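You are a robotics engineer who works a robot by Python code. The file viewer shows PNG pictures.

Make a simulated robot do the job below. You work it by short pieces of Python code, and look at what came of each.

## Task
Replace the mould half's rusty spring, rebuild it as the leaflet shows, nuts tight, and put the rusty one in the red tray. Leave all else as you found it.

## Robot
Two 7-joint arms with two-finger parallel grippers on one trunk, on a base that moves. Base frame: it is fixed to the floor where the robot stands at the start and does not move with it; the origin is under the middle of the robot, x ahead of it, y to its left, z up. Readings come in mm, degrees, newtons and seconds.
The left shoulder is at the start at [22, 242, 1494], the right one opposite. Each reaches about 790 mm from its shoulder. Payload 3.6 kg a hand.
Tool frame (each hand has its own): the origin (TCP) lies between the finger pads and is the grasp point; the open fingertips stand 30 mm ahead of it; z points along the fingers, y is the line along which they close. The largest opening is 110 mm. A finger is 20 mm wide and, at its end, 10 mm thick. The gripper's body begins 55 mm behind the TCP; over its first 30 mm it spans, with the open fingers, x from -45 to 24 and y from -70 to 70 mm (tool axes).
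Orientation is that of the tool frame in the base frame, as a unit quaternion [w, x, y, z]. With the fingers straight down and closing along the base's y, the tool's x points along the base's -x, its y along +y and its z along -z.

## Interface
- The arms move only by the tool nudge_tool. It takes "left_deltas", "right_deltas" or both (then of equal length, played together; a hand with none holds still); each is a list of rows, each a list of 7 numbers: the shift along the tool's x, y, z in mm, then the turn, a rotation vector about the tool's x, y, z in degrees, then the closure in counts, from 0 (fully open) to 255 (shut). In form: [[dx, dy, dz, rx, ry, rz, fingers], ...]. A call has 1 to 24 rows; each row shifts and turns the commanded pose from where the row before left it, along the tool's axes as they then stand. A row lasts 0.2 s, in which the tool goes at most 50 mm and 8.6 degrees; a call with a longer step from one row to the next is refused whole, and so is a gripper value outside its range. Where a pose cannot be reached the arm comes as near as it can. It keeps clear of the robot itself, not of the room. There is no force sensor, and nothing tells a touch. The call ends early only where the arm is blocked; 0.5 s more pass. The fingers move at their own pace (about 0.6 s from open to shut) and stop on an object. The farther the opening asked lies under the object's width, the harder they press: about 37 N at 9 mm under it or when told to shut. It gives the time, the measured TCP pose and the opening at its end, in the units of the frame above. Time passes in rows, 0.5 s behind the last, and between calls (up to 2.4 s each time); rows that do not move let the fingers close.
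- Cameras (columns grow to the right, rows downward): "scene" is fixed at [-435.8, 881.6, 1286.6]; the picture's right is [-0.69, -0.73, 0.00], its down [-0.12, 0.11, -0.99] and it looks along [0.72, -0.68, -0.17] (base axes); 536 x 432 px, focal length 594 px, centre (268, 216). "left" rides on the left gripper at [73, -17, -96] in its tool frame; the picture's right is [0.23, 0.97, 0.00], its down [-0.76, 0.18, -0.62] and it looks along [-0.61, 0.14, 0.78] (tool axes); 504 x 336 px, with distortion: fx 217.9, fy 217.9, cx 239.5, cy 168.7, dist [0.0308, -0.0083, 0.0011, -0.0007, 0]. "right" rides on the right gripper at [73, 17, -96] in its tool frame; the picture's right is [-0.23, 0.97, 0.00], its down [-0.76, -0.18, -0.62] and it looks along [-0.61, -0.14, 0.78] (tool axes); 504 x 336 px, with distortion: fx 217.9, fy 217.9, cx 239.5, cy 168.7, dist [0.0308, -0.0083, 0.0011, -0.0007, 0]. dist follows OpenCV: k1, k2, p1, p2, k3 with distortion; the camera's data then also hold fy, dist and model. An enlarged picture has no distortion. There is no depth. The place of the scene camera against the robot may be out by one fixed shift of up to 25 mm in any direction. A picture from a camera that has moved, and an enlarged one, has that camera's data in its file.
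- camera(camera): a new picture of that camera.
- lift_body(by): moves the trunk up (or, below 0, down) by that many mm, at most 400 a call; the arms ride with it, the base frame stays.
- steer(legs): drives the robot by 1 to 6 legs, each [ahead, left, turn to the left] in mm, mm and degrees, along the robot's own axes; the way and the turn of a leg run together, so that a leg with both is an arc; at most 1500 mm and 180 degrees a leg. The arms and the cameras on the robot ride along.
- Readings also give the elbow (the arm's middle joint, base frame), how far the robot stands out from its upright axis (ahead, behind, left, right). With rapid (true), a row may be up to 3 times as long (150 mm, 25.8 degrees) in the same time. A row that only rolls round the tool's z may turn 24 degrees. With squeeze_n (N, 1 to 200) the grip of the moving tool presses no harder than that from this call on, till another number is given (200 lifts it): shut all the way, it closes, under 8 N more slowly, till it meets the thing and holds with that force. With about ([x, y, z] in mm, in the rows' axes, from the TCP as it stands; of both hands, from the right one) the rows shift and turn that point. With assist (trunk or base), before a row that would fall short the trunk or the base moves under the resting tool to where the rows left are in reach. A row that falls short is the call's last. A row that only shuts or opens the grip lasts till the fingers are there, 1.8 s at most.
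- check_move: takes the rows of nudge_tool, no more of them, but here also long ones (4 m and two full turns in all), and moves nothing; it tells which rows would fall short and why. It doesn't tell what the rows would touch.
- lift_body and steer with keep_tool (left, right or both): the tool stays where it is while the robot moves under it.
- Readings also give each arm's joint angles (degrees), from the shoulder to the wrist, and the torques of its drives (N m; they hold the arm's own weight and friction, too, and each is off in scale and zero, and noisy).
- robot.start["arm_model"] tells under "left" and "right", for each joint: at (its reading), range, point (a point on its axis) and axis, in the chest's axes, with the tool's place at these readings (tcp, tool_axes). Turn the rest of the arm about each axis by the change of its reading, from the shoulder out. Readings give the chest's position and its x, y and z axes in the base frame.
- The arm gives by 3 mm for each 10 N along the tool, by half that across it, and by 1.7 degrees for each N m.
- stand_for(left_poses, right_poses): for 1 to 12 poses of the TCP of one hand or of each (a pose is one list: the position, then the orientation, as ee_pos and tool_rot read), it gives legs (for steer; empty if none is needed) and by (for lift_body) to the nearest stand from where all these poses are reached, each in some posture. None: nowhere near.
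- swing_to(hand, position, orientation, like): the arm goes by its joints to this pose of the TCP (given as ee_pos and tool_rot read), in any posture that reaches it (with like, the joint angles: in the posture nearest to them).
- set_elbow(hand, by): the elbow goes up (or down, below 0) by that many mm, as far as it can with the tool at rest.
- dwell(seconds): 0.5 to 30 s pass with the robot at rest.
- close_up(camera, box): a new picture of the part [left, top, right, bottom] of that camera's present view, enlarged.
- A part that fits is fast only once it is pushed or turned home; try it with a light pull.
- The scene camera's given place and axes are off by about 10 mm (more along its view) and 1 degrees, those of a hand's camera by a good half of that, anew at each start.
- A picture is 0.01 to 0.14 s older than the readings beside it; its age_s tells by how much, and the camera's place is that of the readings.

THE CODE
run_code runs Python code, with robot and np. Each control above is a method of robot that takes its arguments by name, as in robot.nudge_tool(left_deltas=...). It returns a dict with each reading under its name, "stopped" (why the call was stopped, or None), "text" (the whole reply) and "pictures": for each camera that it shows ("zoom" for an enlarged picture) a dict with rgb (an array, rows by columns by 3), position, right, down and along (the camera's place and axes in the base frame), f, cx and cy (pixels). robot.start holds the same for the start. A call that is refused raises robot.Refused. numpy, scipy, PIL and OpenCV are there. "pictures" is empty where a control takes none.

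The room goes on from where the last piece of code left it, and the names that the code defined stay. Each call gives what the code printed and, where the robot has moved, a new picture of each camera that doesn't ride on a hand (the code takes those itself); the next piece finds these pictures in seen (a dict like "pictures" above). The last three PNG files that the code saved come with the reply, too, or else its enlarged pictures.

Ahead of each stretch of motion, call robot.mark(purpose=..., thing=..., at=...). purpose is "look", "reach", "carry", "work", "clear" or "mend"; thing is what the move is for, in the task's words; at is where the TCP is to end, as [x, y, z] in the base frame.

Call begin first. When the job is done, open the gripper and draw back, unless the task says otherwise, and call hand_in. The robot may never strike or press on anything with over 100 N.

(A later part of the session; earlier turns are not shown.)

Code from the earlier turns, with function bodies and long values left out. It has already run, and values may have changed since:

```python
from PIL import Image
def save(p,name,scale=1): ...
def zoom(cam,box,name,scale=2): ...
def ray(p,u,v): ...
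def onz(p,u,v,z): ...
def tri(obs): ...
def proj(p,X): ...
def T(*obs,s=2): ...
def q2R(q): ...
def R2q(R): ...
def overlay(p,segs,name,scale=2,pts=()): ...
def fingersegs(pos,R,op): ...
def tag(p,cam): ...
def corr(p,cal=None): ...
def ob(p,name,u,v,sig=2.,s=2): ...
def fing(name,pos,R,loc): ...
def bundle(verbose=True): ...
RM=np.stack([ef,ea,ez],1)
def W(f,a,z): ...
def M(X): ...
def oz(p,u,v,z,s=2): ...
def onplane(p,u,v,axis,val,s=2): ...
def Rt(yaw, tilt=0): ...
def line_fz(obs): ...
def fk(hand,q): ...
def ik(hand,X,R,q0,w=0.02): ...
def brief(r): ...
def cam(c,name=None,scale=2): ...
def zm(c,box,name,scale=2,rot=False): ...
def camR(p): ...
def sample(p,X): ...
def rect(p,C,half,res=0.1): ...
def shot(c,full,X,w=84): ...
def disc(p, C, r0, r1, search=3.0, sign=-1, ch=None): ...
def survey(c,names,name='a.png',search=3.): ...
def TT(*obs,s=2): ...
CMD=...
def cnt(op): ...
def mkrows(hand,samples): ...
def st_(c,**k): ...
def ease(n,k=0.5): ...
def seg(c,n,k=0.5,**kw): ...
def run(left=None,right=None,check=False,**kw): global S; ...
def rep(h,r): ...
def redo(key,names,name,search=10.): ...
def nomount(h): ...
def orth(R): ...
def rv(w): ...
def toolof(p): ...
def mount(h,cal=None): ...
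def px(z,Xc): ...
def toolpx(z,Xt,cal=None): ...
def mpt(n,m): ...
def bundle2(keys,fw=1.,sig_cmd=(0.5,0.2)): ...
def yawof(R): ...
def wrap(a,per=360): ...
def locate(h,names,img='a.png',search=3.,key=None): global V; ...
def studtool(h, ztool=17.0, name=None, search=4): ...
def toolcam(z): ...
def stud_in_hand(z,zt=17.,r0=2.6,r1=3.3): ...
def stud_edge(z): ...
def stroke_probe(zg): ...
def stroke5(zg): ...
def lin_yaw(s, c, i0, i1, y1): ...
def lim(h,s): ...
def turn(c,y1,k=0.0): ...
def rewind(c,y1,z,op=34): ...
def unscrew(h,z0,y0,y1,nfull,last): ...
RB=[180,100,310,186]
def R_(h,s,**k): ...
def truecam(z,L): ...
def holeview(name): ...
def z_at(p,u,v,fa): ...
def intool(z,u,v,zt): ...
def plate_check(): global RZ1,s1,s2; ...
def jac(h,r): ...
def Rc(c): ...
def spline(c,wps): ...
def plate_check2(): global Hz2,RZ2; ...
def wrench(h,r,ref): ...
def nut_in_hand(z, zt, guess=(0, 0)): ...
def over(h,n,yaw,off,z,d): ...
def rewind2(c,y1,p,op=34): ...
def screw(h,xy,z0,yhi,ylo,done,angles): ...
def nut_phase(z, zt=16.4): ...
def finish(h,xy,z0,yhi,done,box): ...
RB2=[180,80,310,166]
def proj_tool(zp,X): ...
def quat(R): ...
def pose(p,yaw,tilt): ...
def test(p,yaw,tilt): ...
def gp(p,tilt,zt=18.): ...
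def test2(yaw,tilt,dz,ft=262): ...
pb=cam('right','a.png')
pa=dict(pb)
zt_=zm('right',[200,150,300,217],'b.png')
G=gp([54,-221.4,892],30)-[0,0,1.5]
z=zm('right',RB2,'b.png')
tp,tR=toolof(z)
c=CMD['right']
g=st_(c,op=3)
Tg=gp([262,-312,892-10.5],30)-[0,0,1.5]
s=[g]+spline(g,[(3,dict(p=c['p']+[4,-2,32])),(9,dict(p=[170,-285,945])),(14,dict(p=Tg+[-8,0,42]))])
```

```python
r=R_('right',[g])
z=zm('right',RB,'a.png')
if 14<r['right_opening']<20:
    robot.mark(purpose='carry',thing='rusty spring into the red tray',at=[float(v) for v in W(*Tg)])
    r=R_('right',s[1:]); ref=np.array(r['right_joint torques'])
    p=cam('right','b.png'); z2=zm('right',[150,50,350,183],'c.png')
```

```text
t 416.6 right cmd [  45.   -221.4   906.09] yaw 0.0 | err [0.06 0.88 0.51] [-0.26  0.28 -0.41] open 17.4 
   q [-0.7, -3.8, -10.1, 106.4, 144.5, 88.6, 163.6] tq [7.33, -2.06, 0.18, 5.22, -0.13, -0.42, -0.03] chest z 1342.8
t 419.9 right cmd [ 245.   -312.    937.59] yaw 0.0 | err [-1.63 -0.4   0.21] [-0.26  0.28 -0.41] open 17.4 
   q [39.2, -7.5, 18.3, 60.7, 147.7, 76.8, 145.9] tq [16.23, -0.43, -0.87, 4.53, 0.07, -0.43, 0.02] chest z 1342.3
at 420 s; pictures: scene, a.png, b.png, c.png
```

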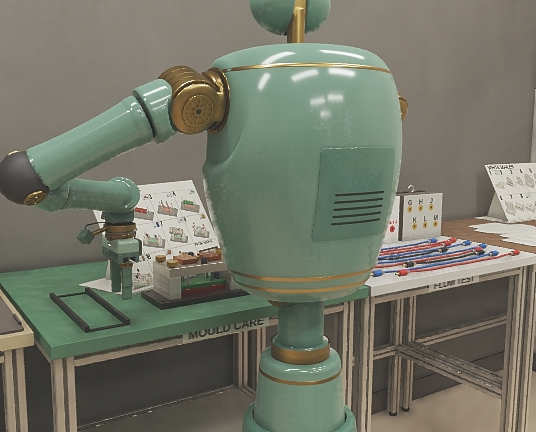

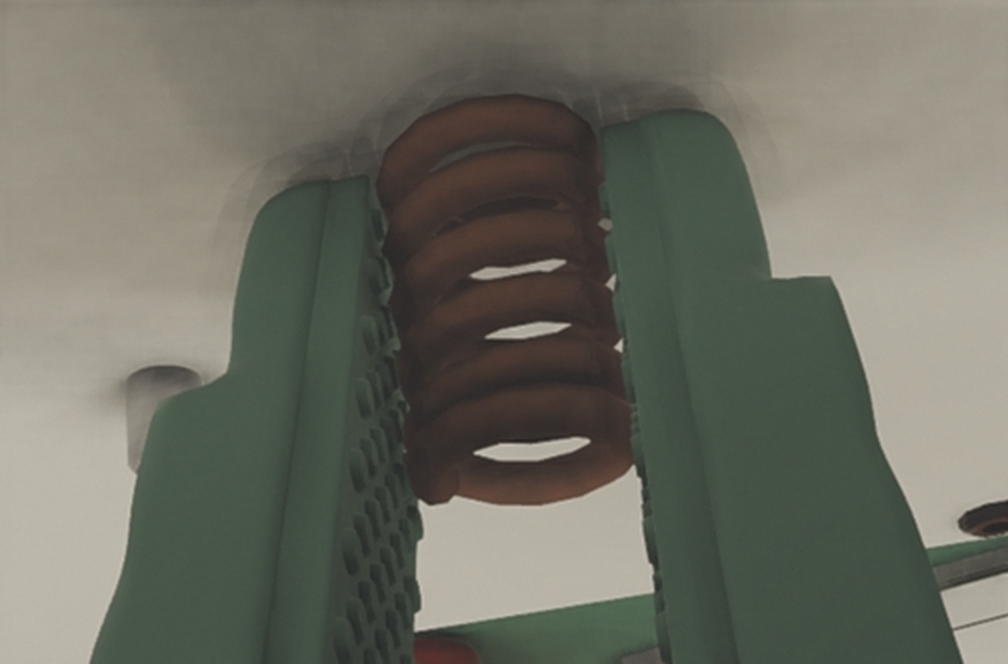

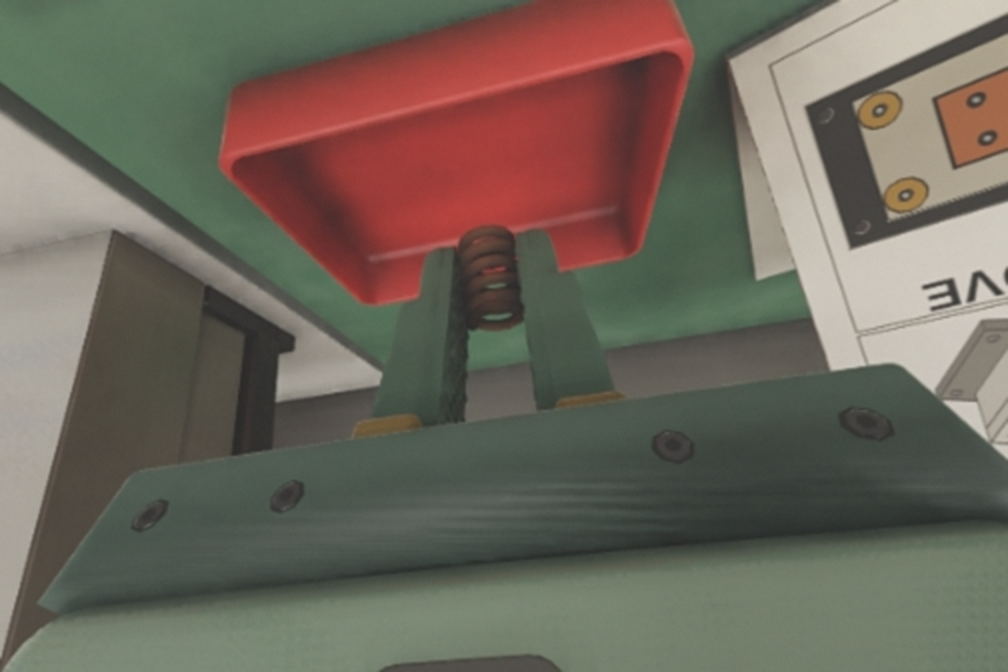

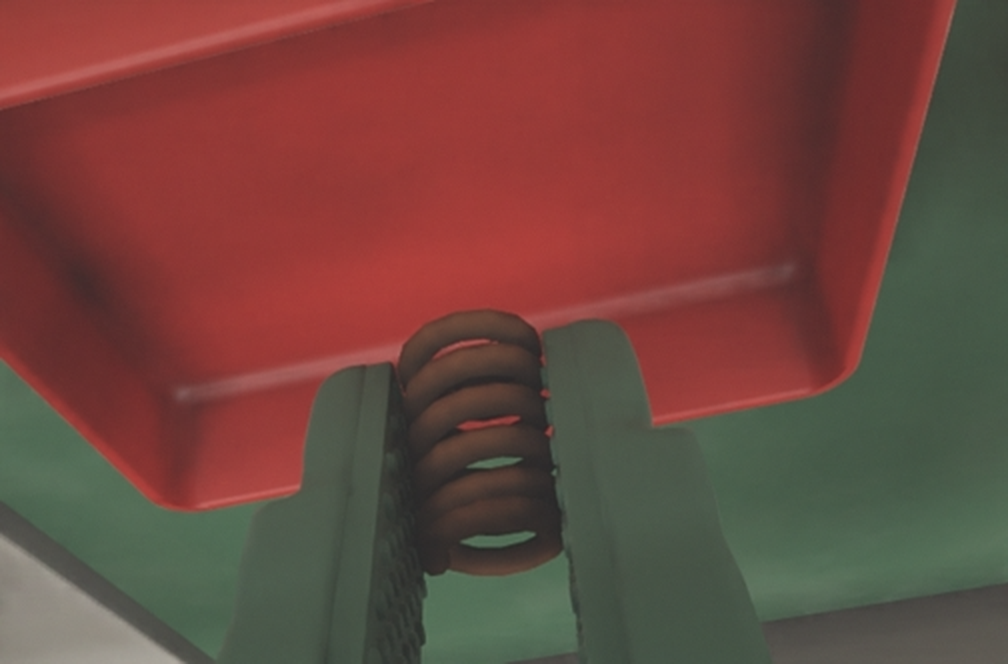

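```python
for zz_ in (886,888,890):
    print(zz_,[M(oz(p,u,v,zz_)).round(0).tolist() for u,v in [(450,92),(222,165),(690,45),(370,304),(635,254),(590,265)]])
print('foot',M(oz(p,400,42,860)),M(oz(p,235,90,860)))
c=CMD['right']
s=spline(c,[(3,dict(p=Tg+[-1.5,0,14])),(7,dict(p=Tg+[0,0,0]))])
r=R_('right',s)
z=zm('right',RB,'a.png'); p=cam('right','b.png')
print(wrench('right',r,ref))
```

```text
886 [[215.0, -312.0, 886.0], [220.0, -382.0, 886.0], [219.0, -252.0, 886.0], [316.0, -380.0, 886.0], [317.0, -252.0, 886.0], [319.0, -272.0, 886.0]]
888 [[214.0, -312.0, 888.0], [218.0, -380.0, 888.0], [218.0, -253.0, 888.0], [313.0, -378.0, 888.0], [313.0, -253.0, 888.0], [315.0, -273.0, 888.0]]
890 [[212.0, -312.0, 890.0], [217.0, -379.0, 890.0], [216.0, -254.0, 890.0], [309.0, -376.0, 890.0], [310.0, -254.0, 890.0], [312.0, -273.0, 890.0]]
foot [ 216.49 -325.24  860.  ] [ 217.55 -378.33  860.  ]
t 421.5 right cmd [ 253.   -312.    895.59] yaw 0.0 | err [ 0.91 -1.76  1.61] [-0.14  0.18 -0.38] open 17.4 
   q [43.8, -8.5, 28.0, 45.9, 146.6, 62.3, 147.5] tq [16.14, 0.46, -1.59, 4.33, 0.01, -0.33, -0.03] chest z 1342.9
[-3.08  0.54  0.69 -0.05 -0.6  -0.1 ]
at 422 s; pictures: scene, a.png, b.png
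```

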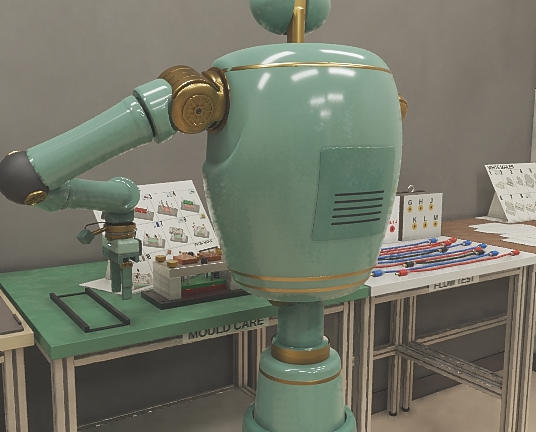

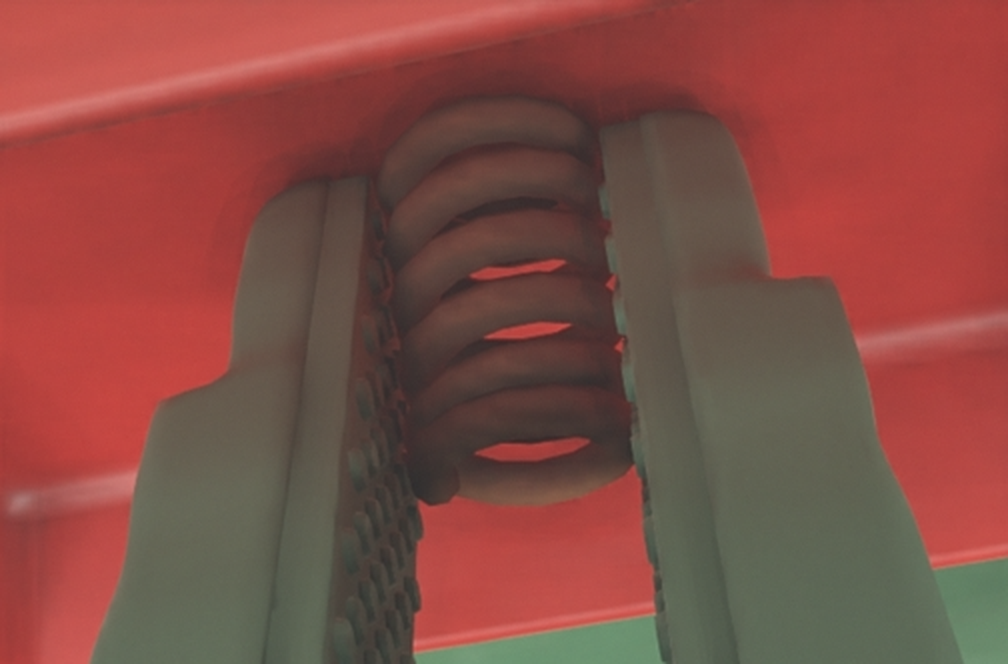

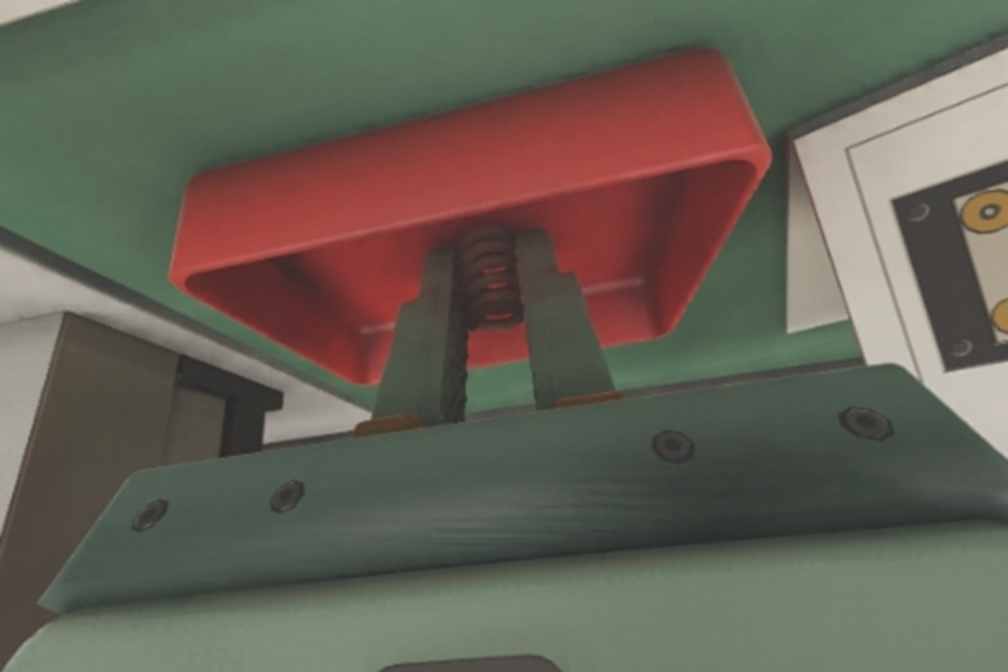

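```python
c=CMD['right']; E=np.array([110,-300,1030.])
robot.mark(purpose='clear',thing='rusty spring in the red tray',at=[float(v) for v in W(*E)])
o=st_(c,op=42)
s=[o]+spline(o,[(4,dict(p=c['p']+[-24,0,50],op=44)),(12,dict(p=E,op=60,tilt=20))])
print(lim('right',s))
r=R_('right',s)
p=cam('right','a.png'); pl=cam('left','c.png')
```

```text
(13, np.float64(24.6), np.float64(1.8))
t 424.7 right cmd [ 110. -300. 1030.] yaw 0.0 | err [ 0.46 -0.56  2.3 ] [ 0.07 -0.24 -0.13] open 59.6 
   q [24.2, -9.4, 9.7, 105.9, 120.6, 133.6, 118.9] tq [12.14, -0.1, -0.87, 4.08, -0.03, -0.08, -0.07] chest z 1342.9
at 425 s; pictures: scene, a.png, c.png
```

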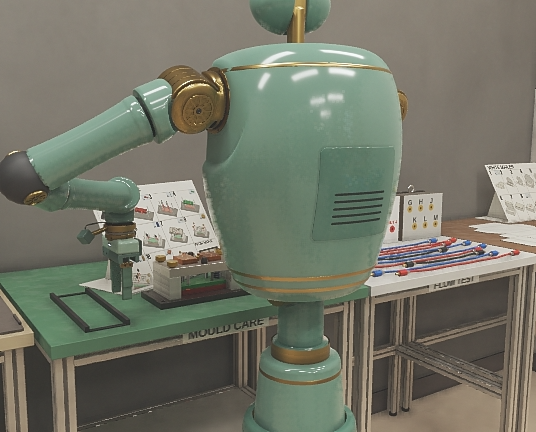

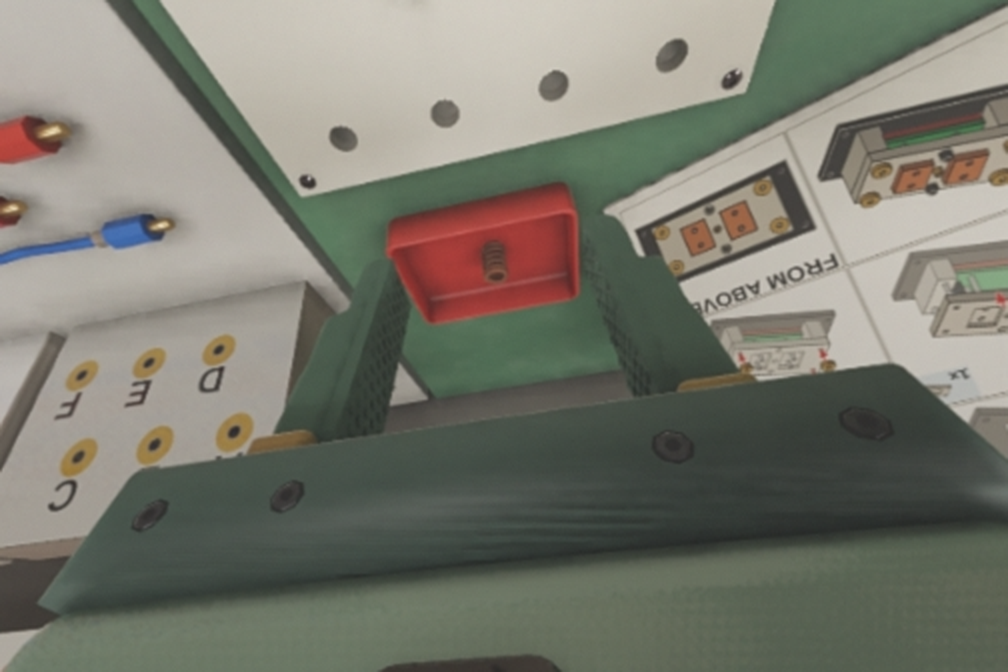

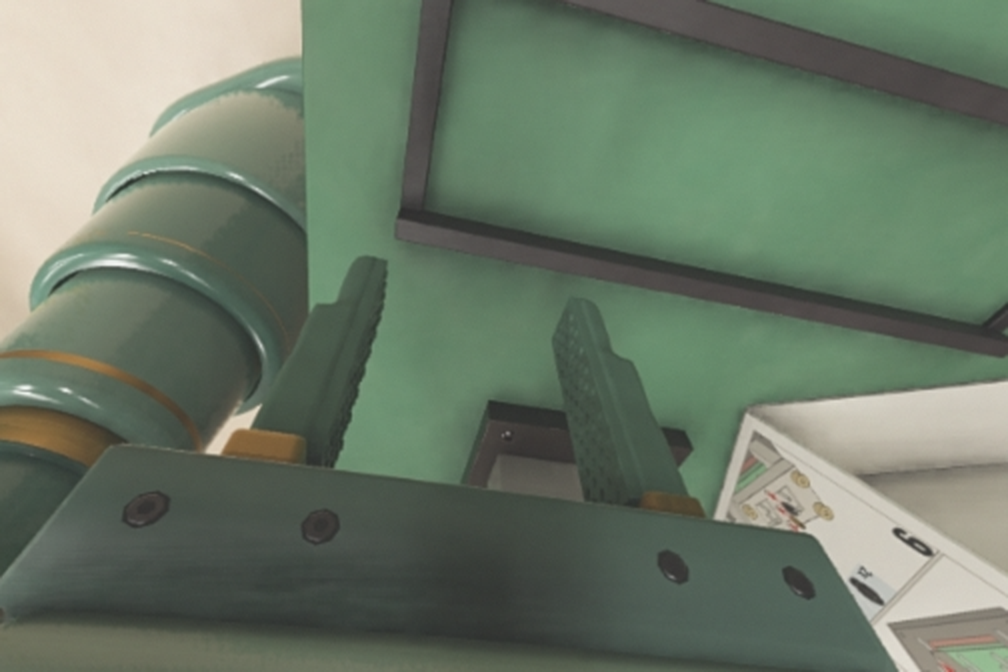

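```python
robot.mark(purpose='clear',thing='hands clear of the mould half',at=[float(v) for v in W(110,-300,1130)])
r=robot.lift_body(by=100); S=r; print(r['stopped'],M(r['left_ee_pos']),M(r['right_ee_pos']))
for h in ('left','right'): CMD[h]=st_(CMD[h],p=CMD[h]['p']+[0,0,100])
zs=zm('scene',[138,215,258,312],'a.png')
p=cam('right','b.png')
zs2=zm('scene',[85,175,245,304],'c.png')
```

```text
None [ -99.09  235.96 1048.3 ] [ 109.51 -301.46 1130.2 ]
at 426 s; pictures: scene, a.png, b.png, c.png
```

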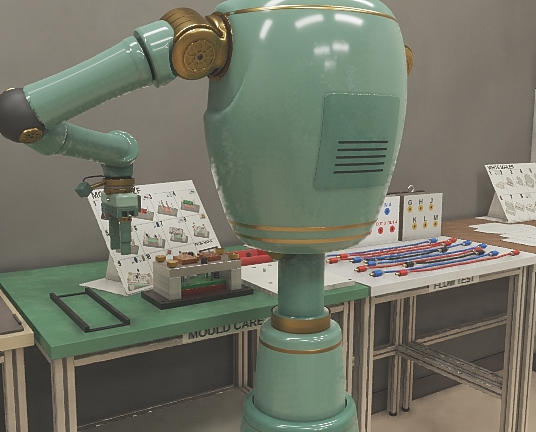

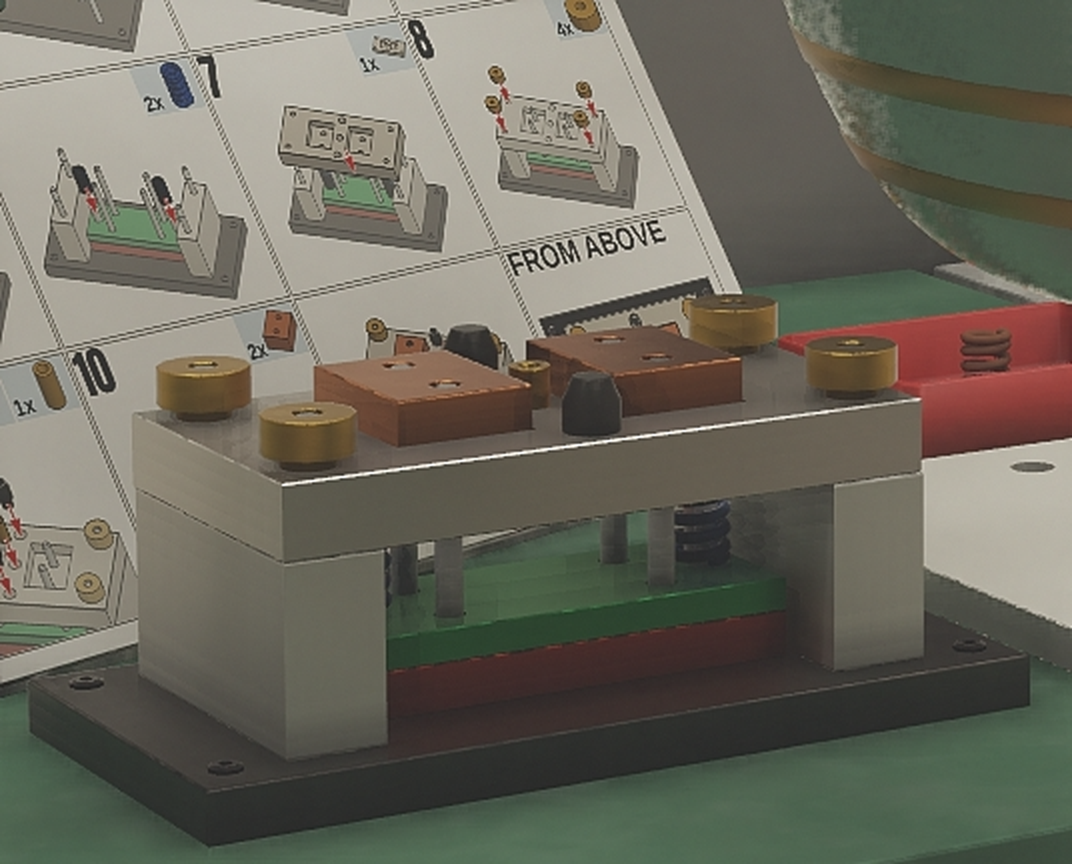

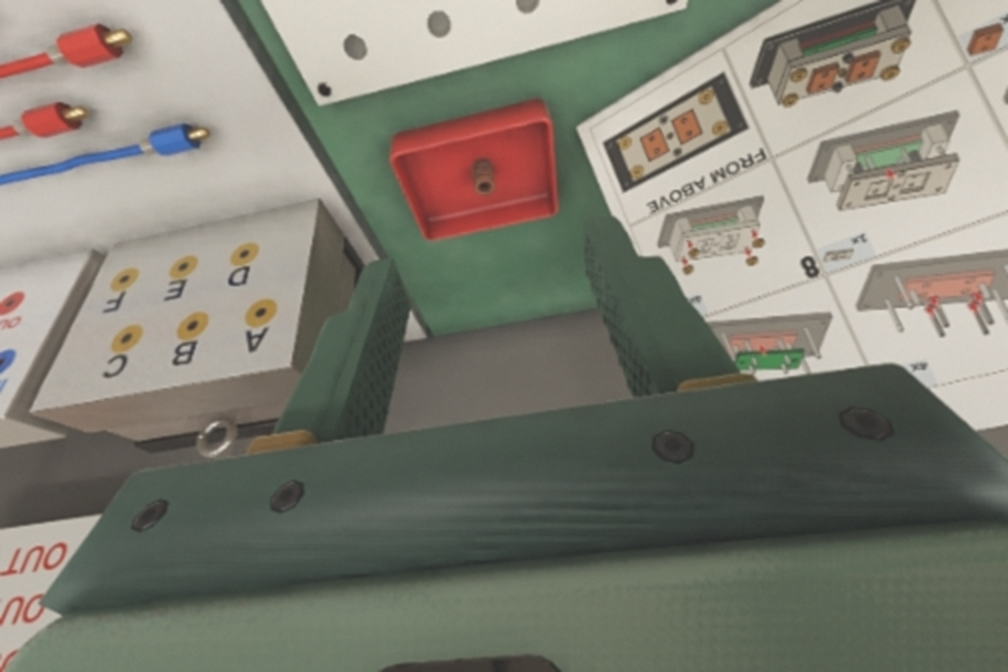

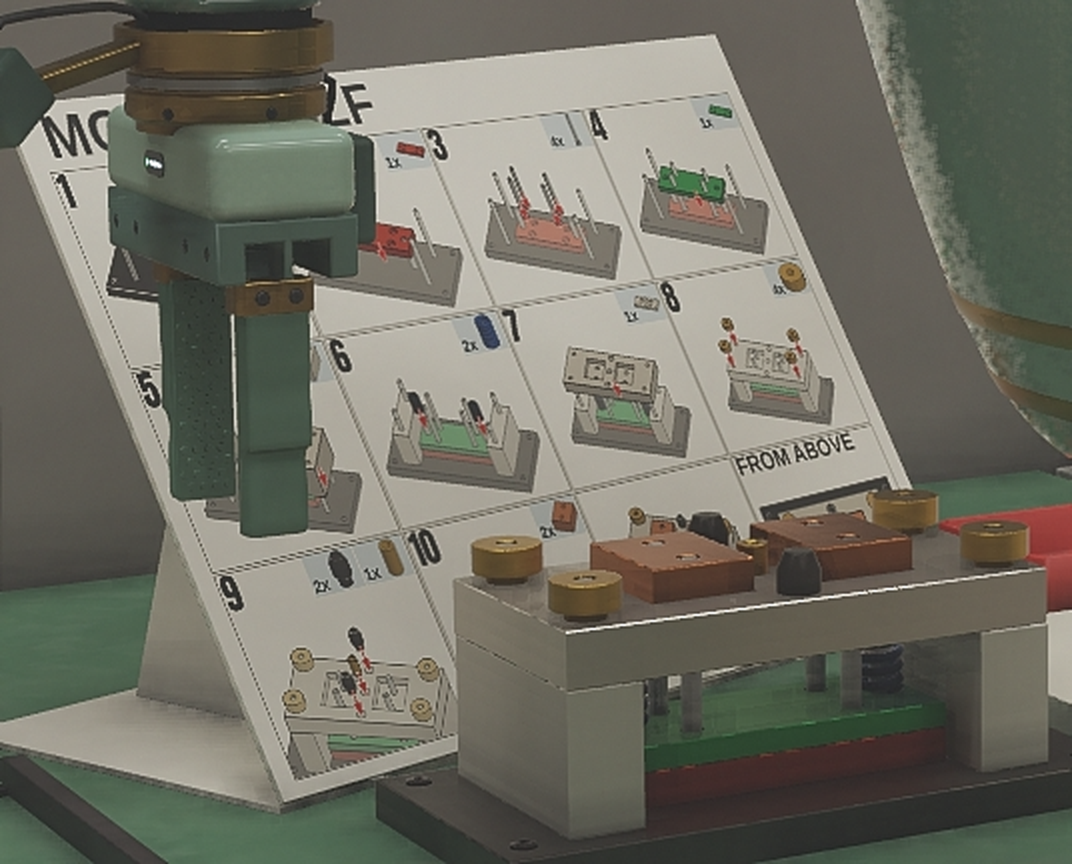

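```python
a=robot.start['pictures']['scene']['rgb']; b=cam('scene')['rgb']
im=np.vstack([a[150:350],b[150:350]])
Image.fromarray(im).resize((im.shape[1]*2,im.shape[0]*2),Image.LANCZOS).save('a.png')
print(S['left_opening'],S['right_opening'])
```

```text
59.4 59.6
at 426 s; pictures: a.png
```

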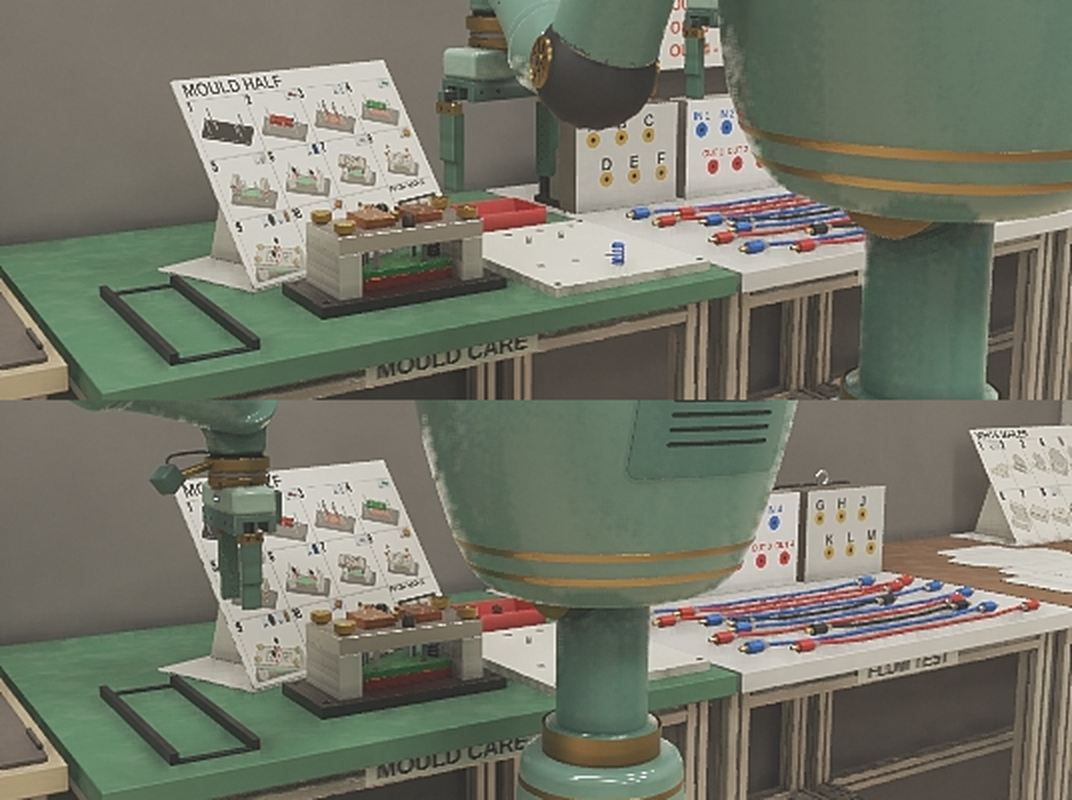

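Request:
hand_in()

```text
Handed in.
```

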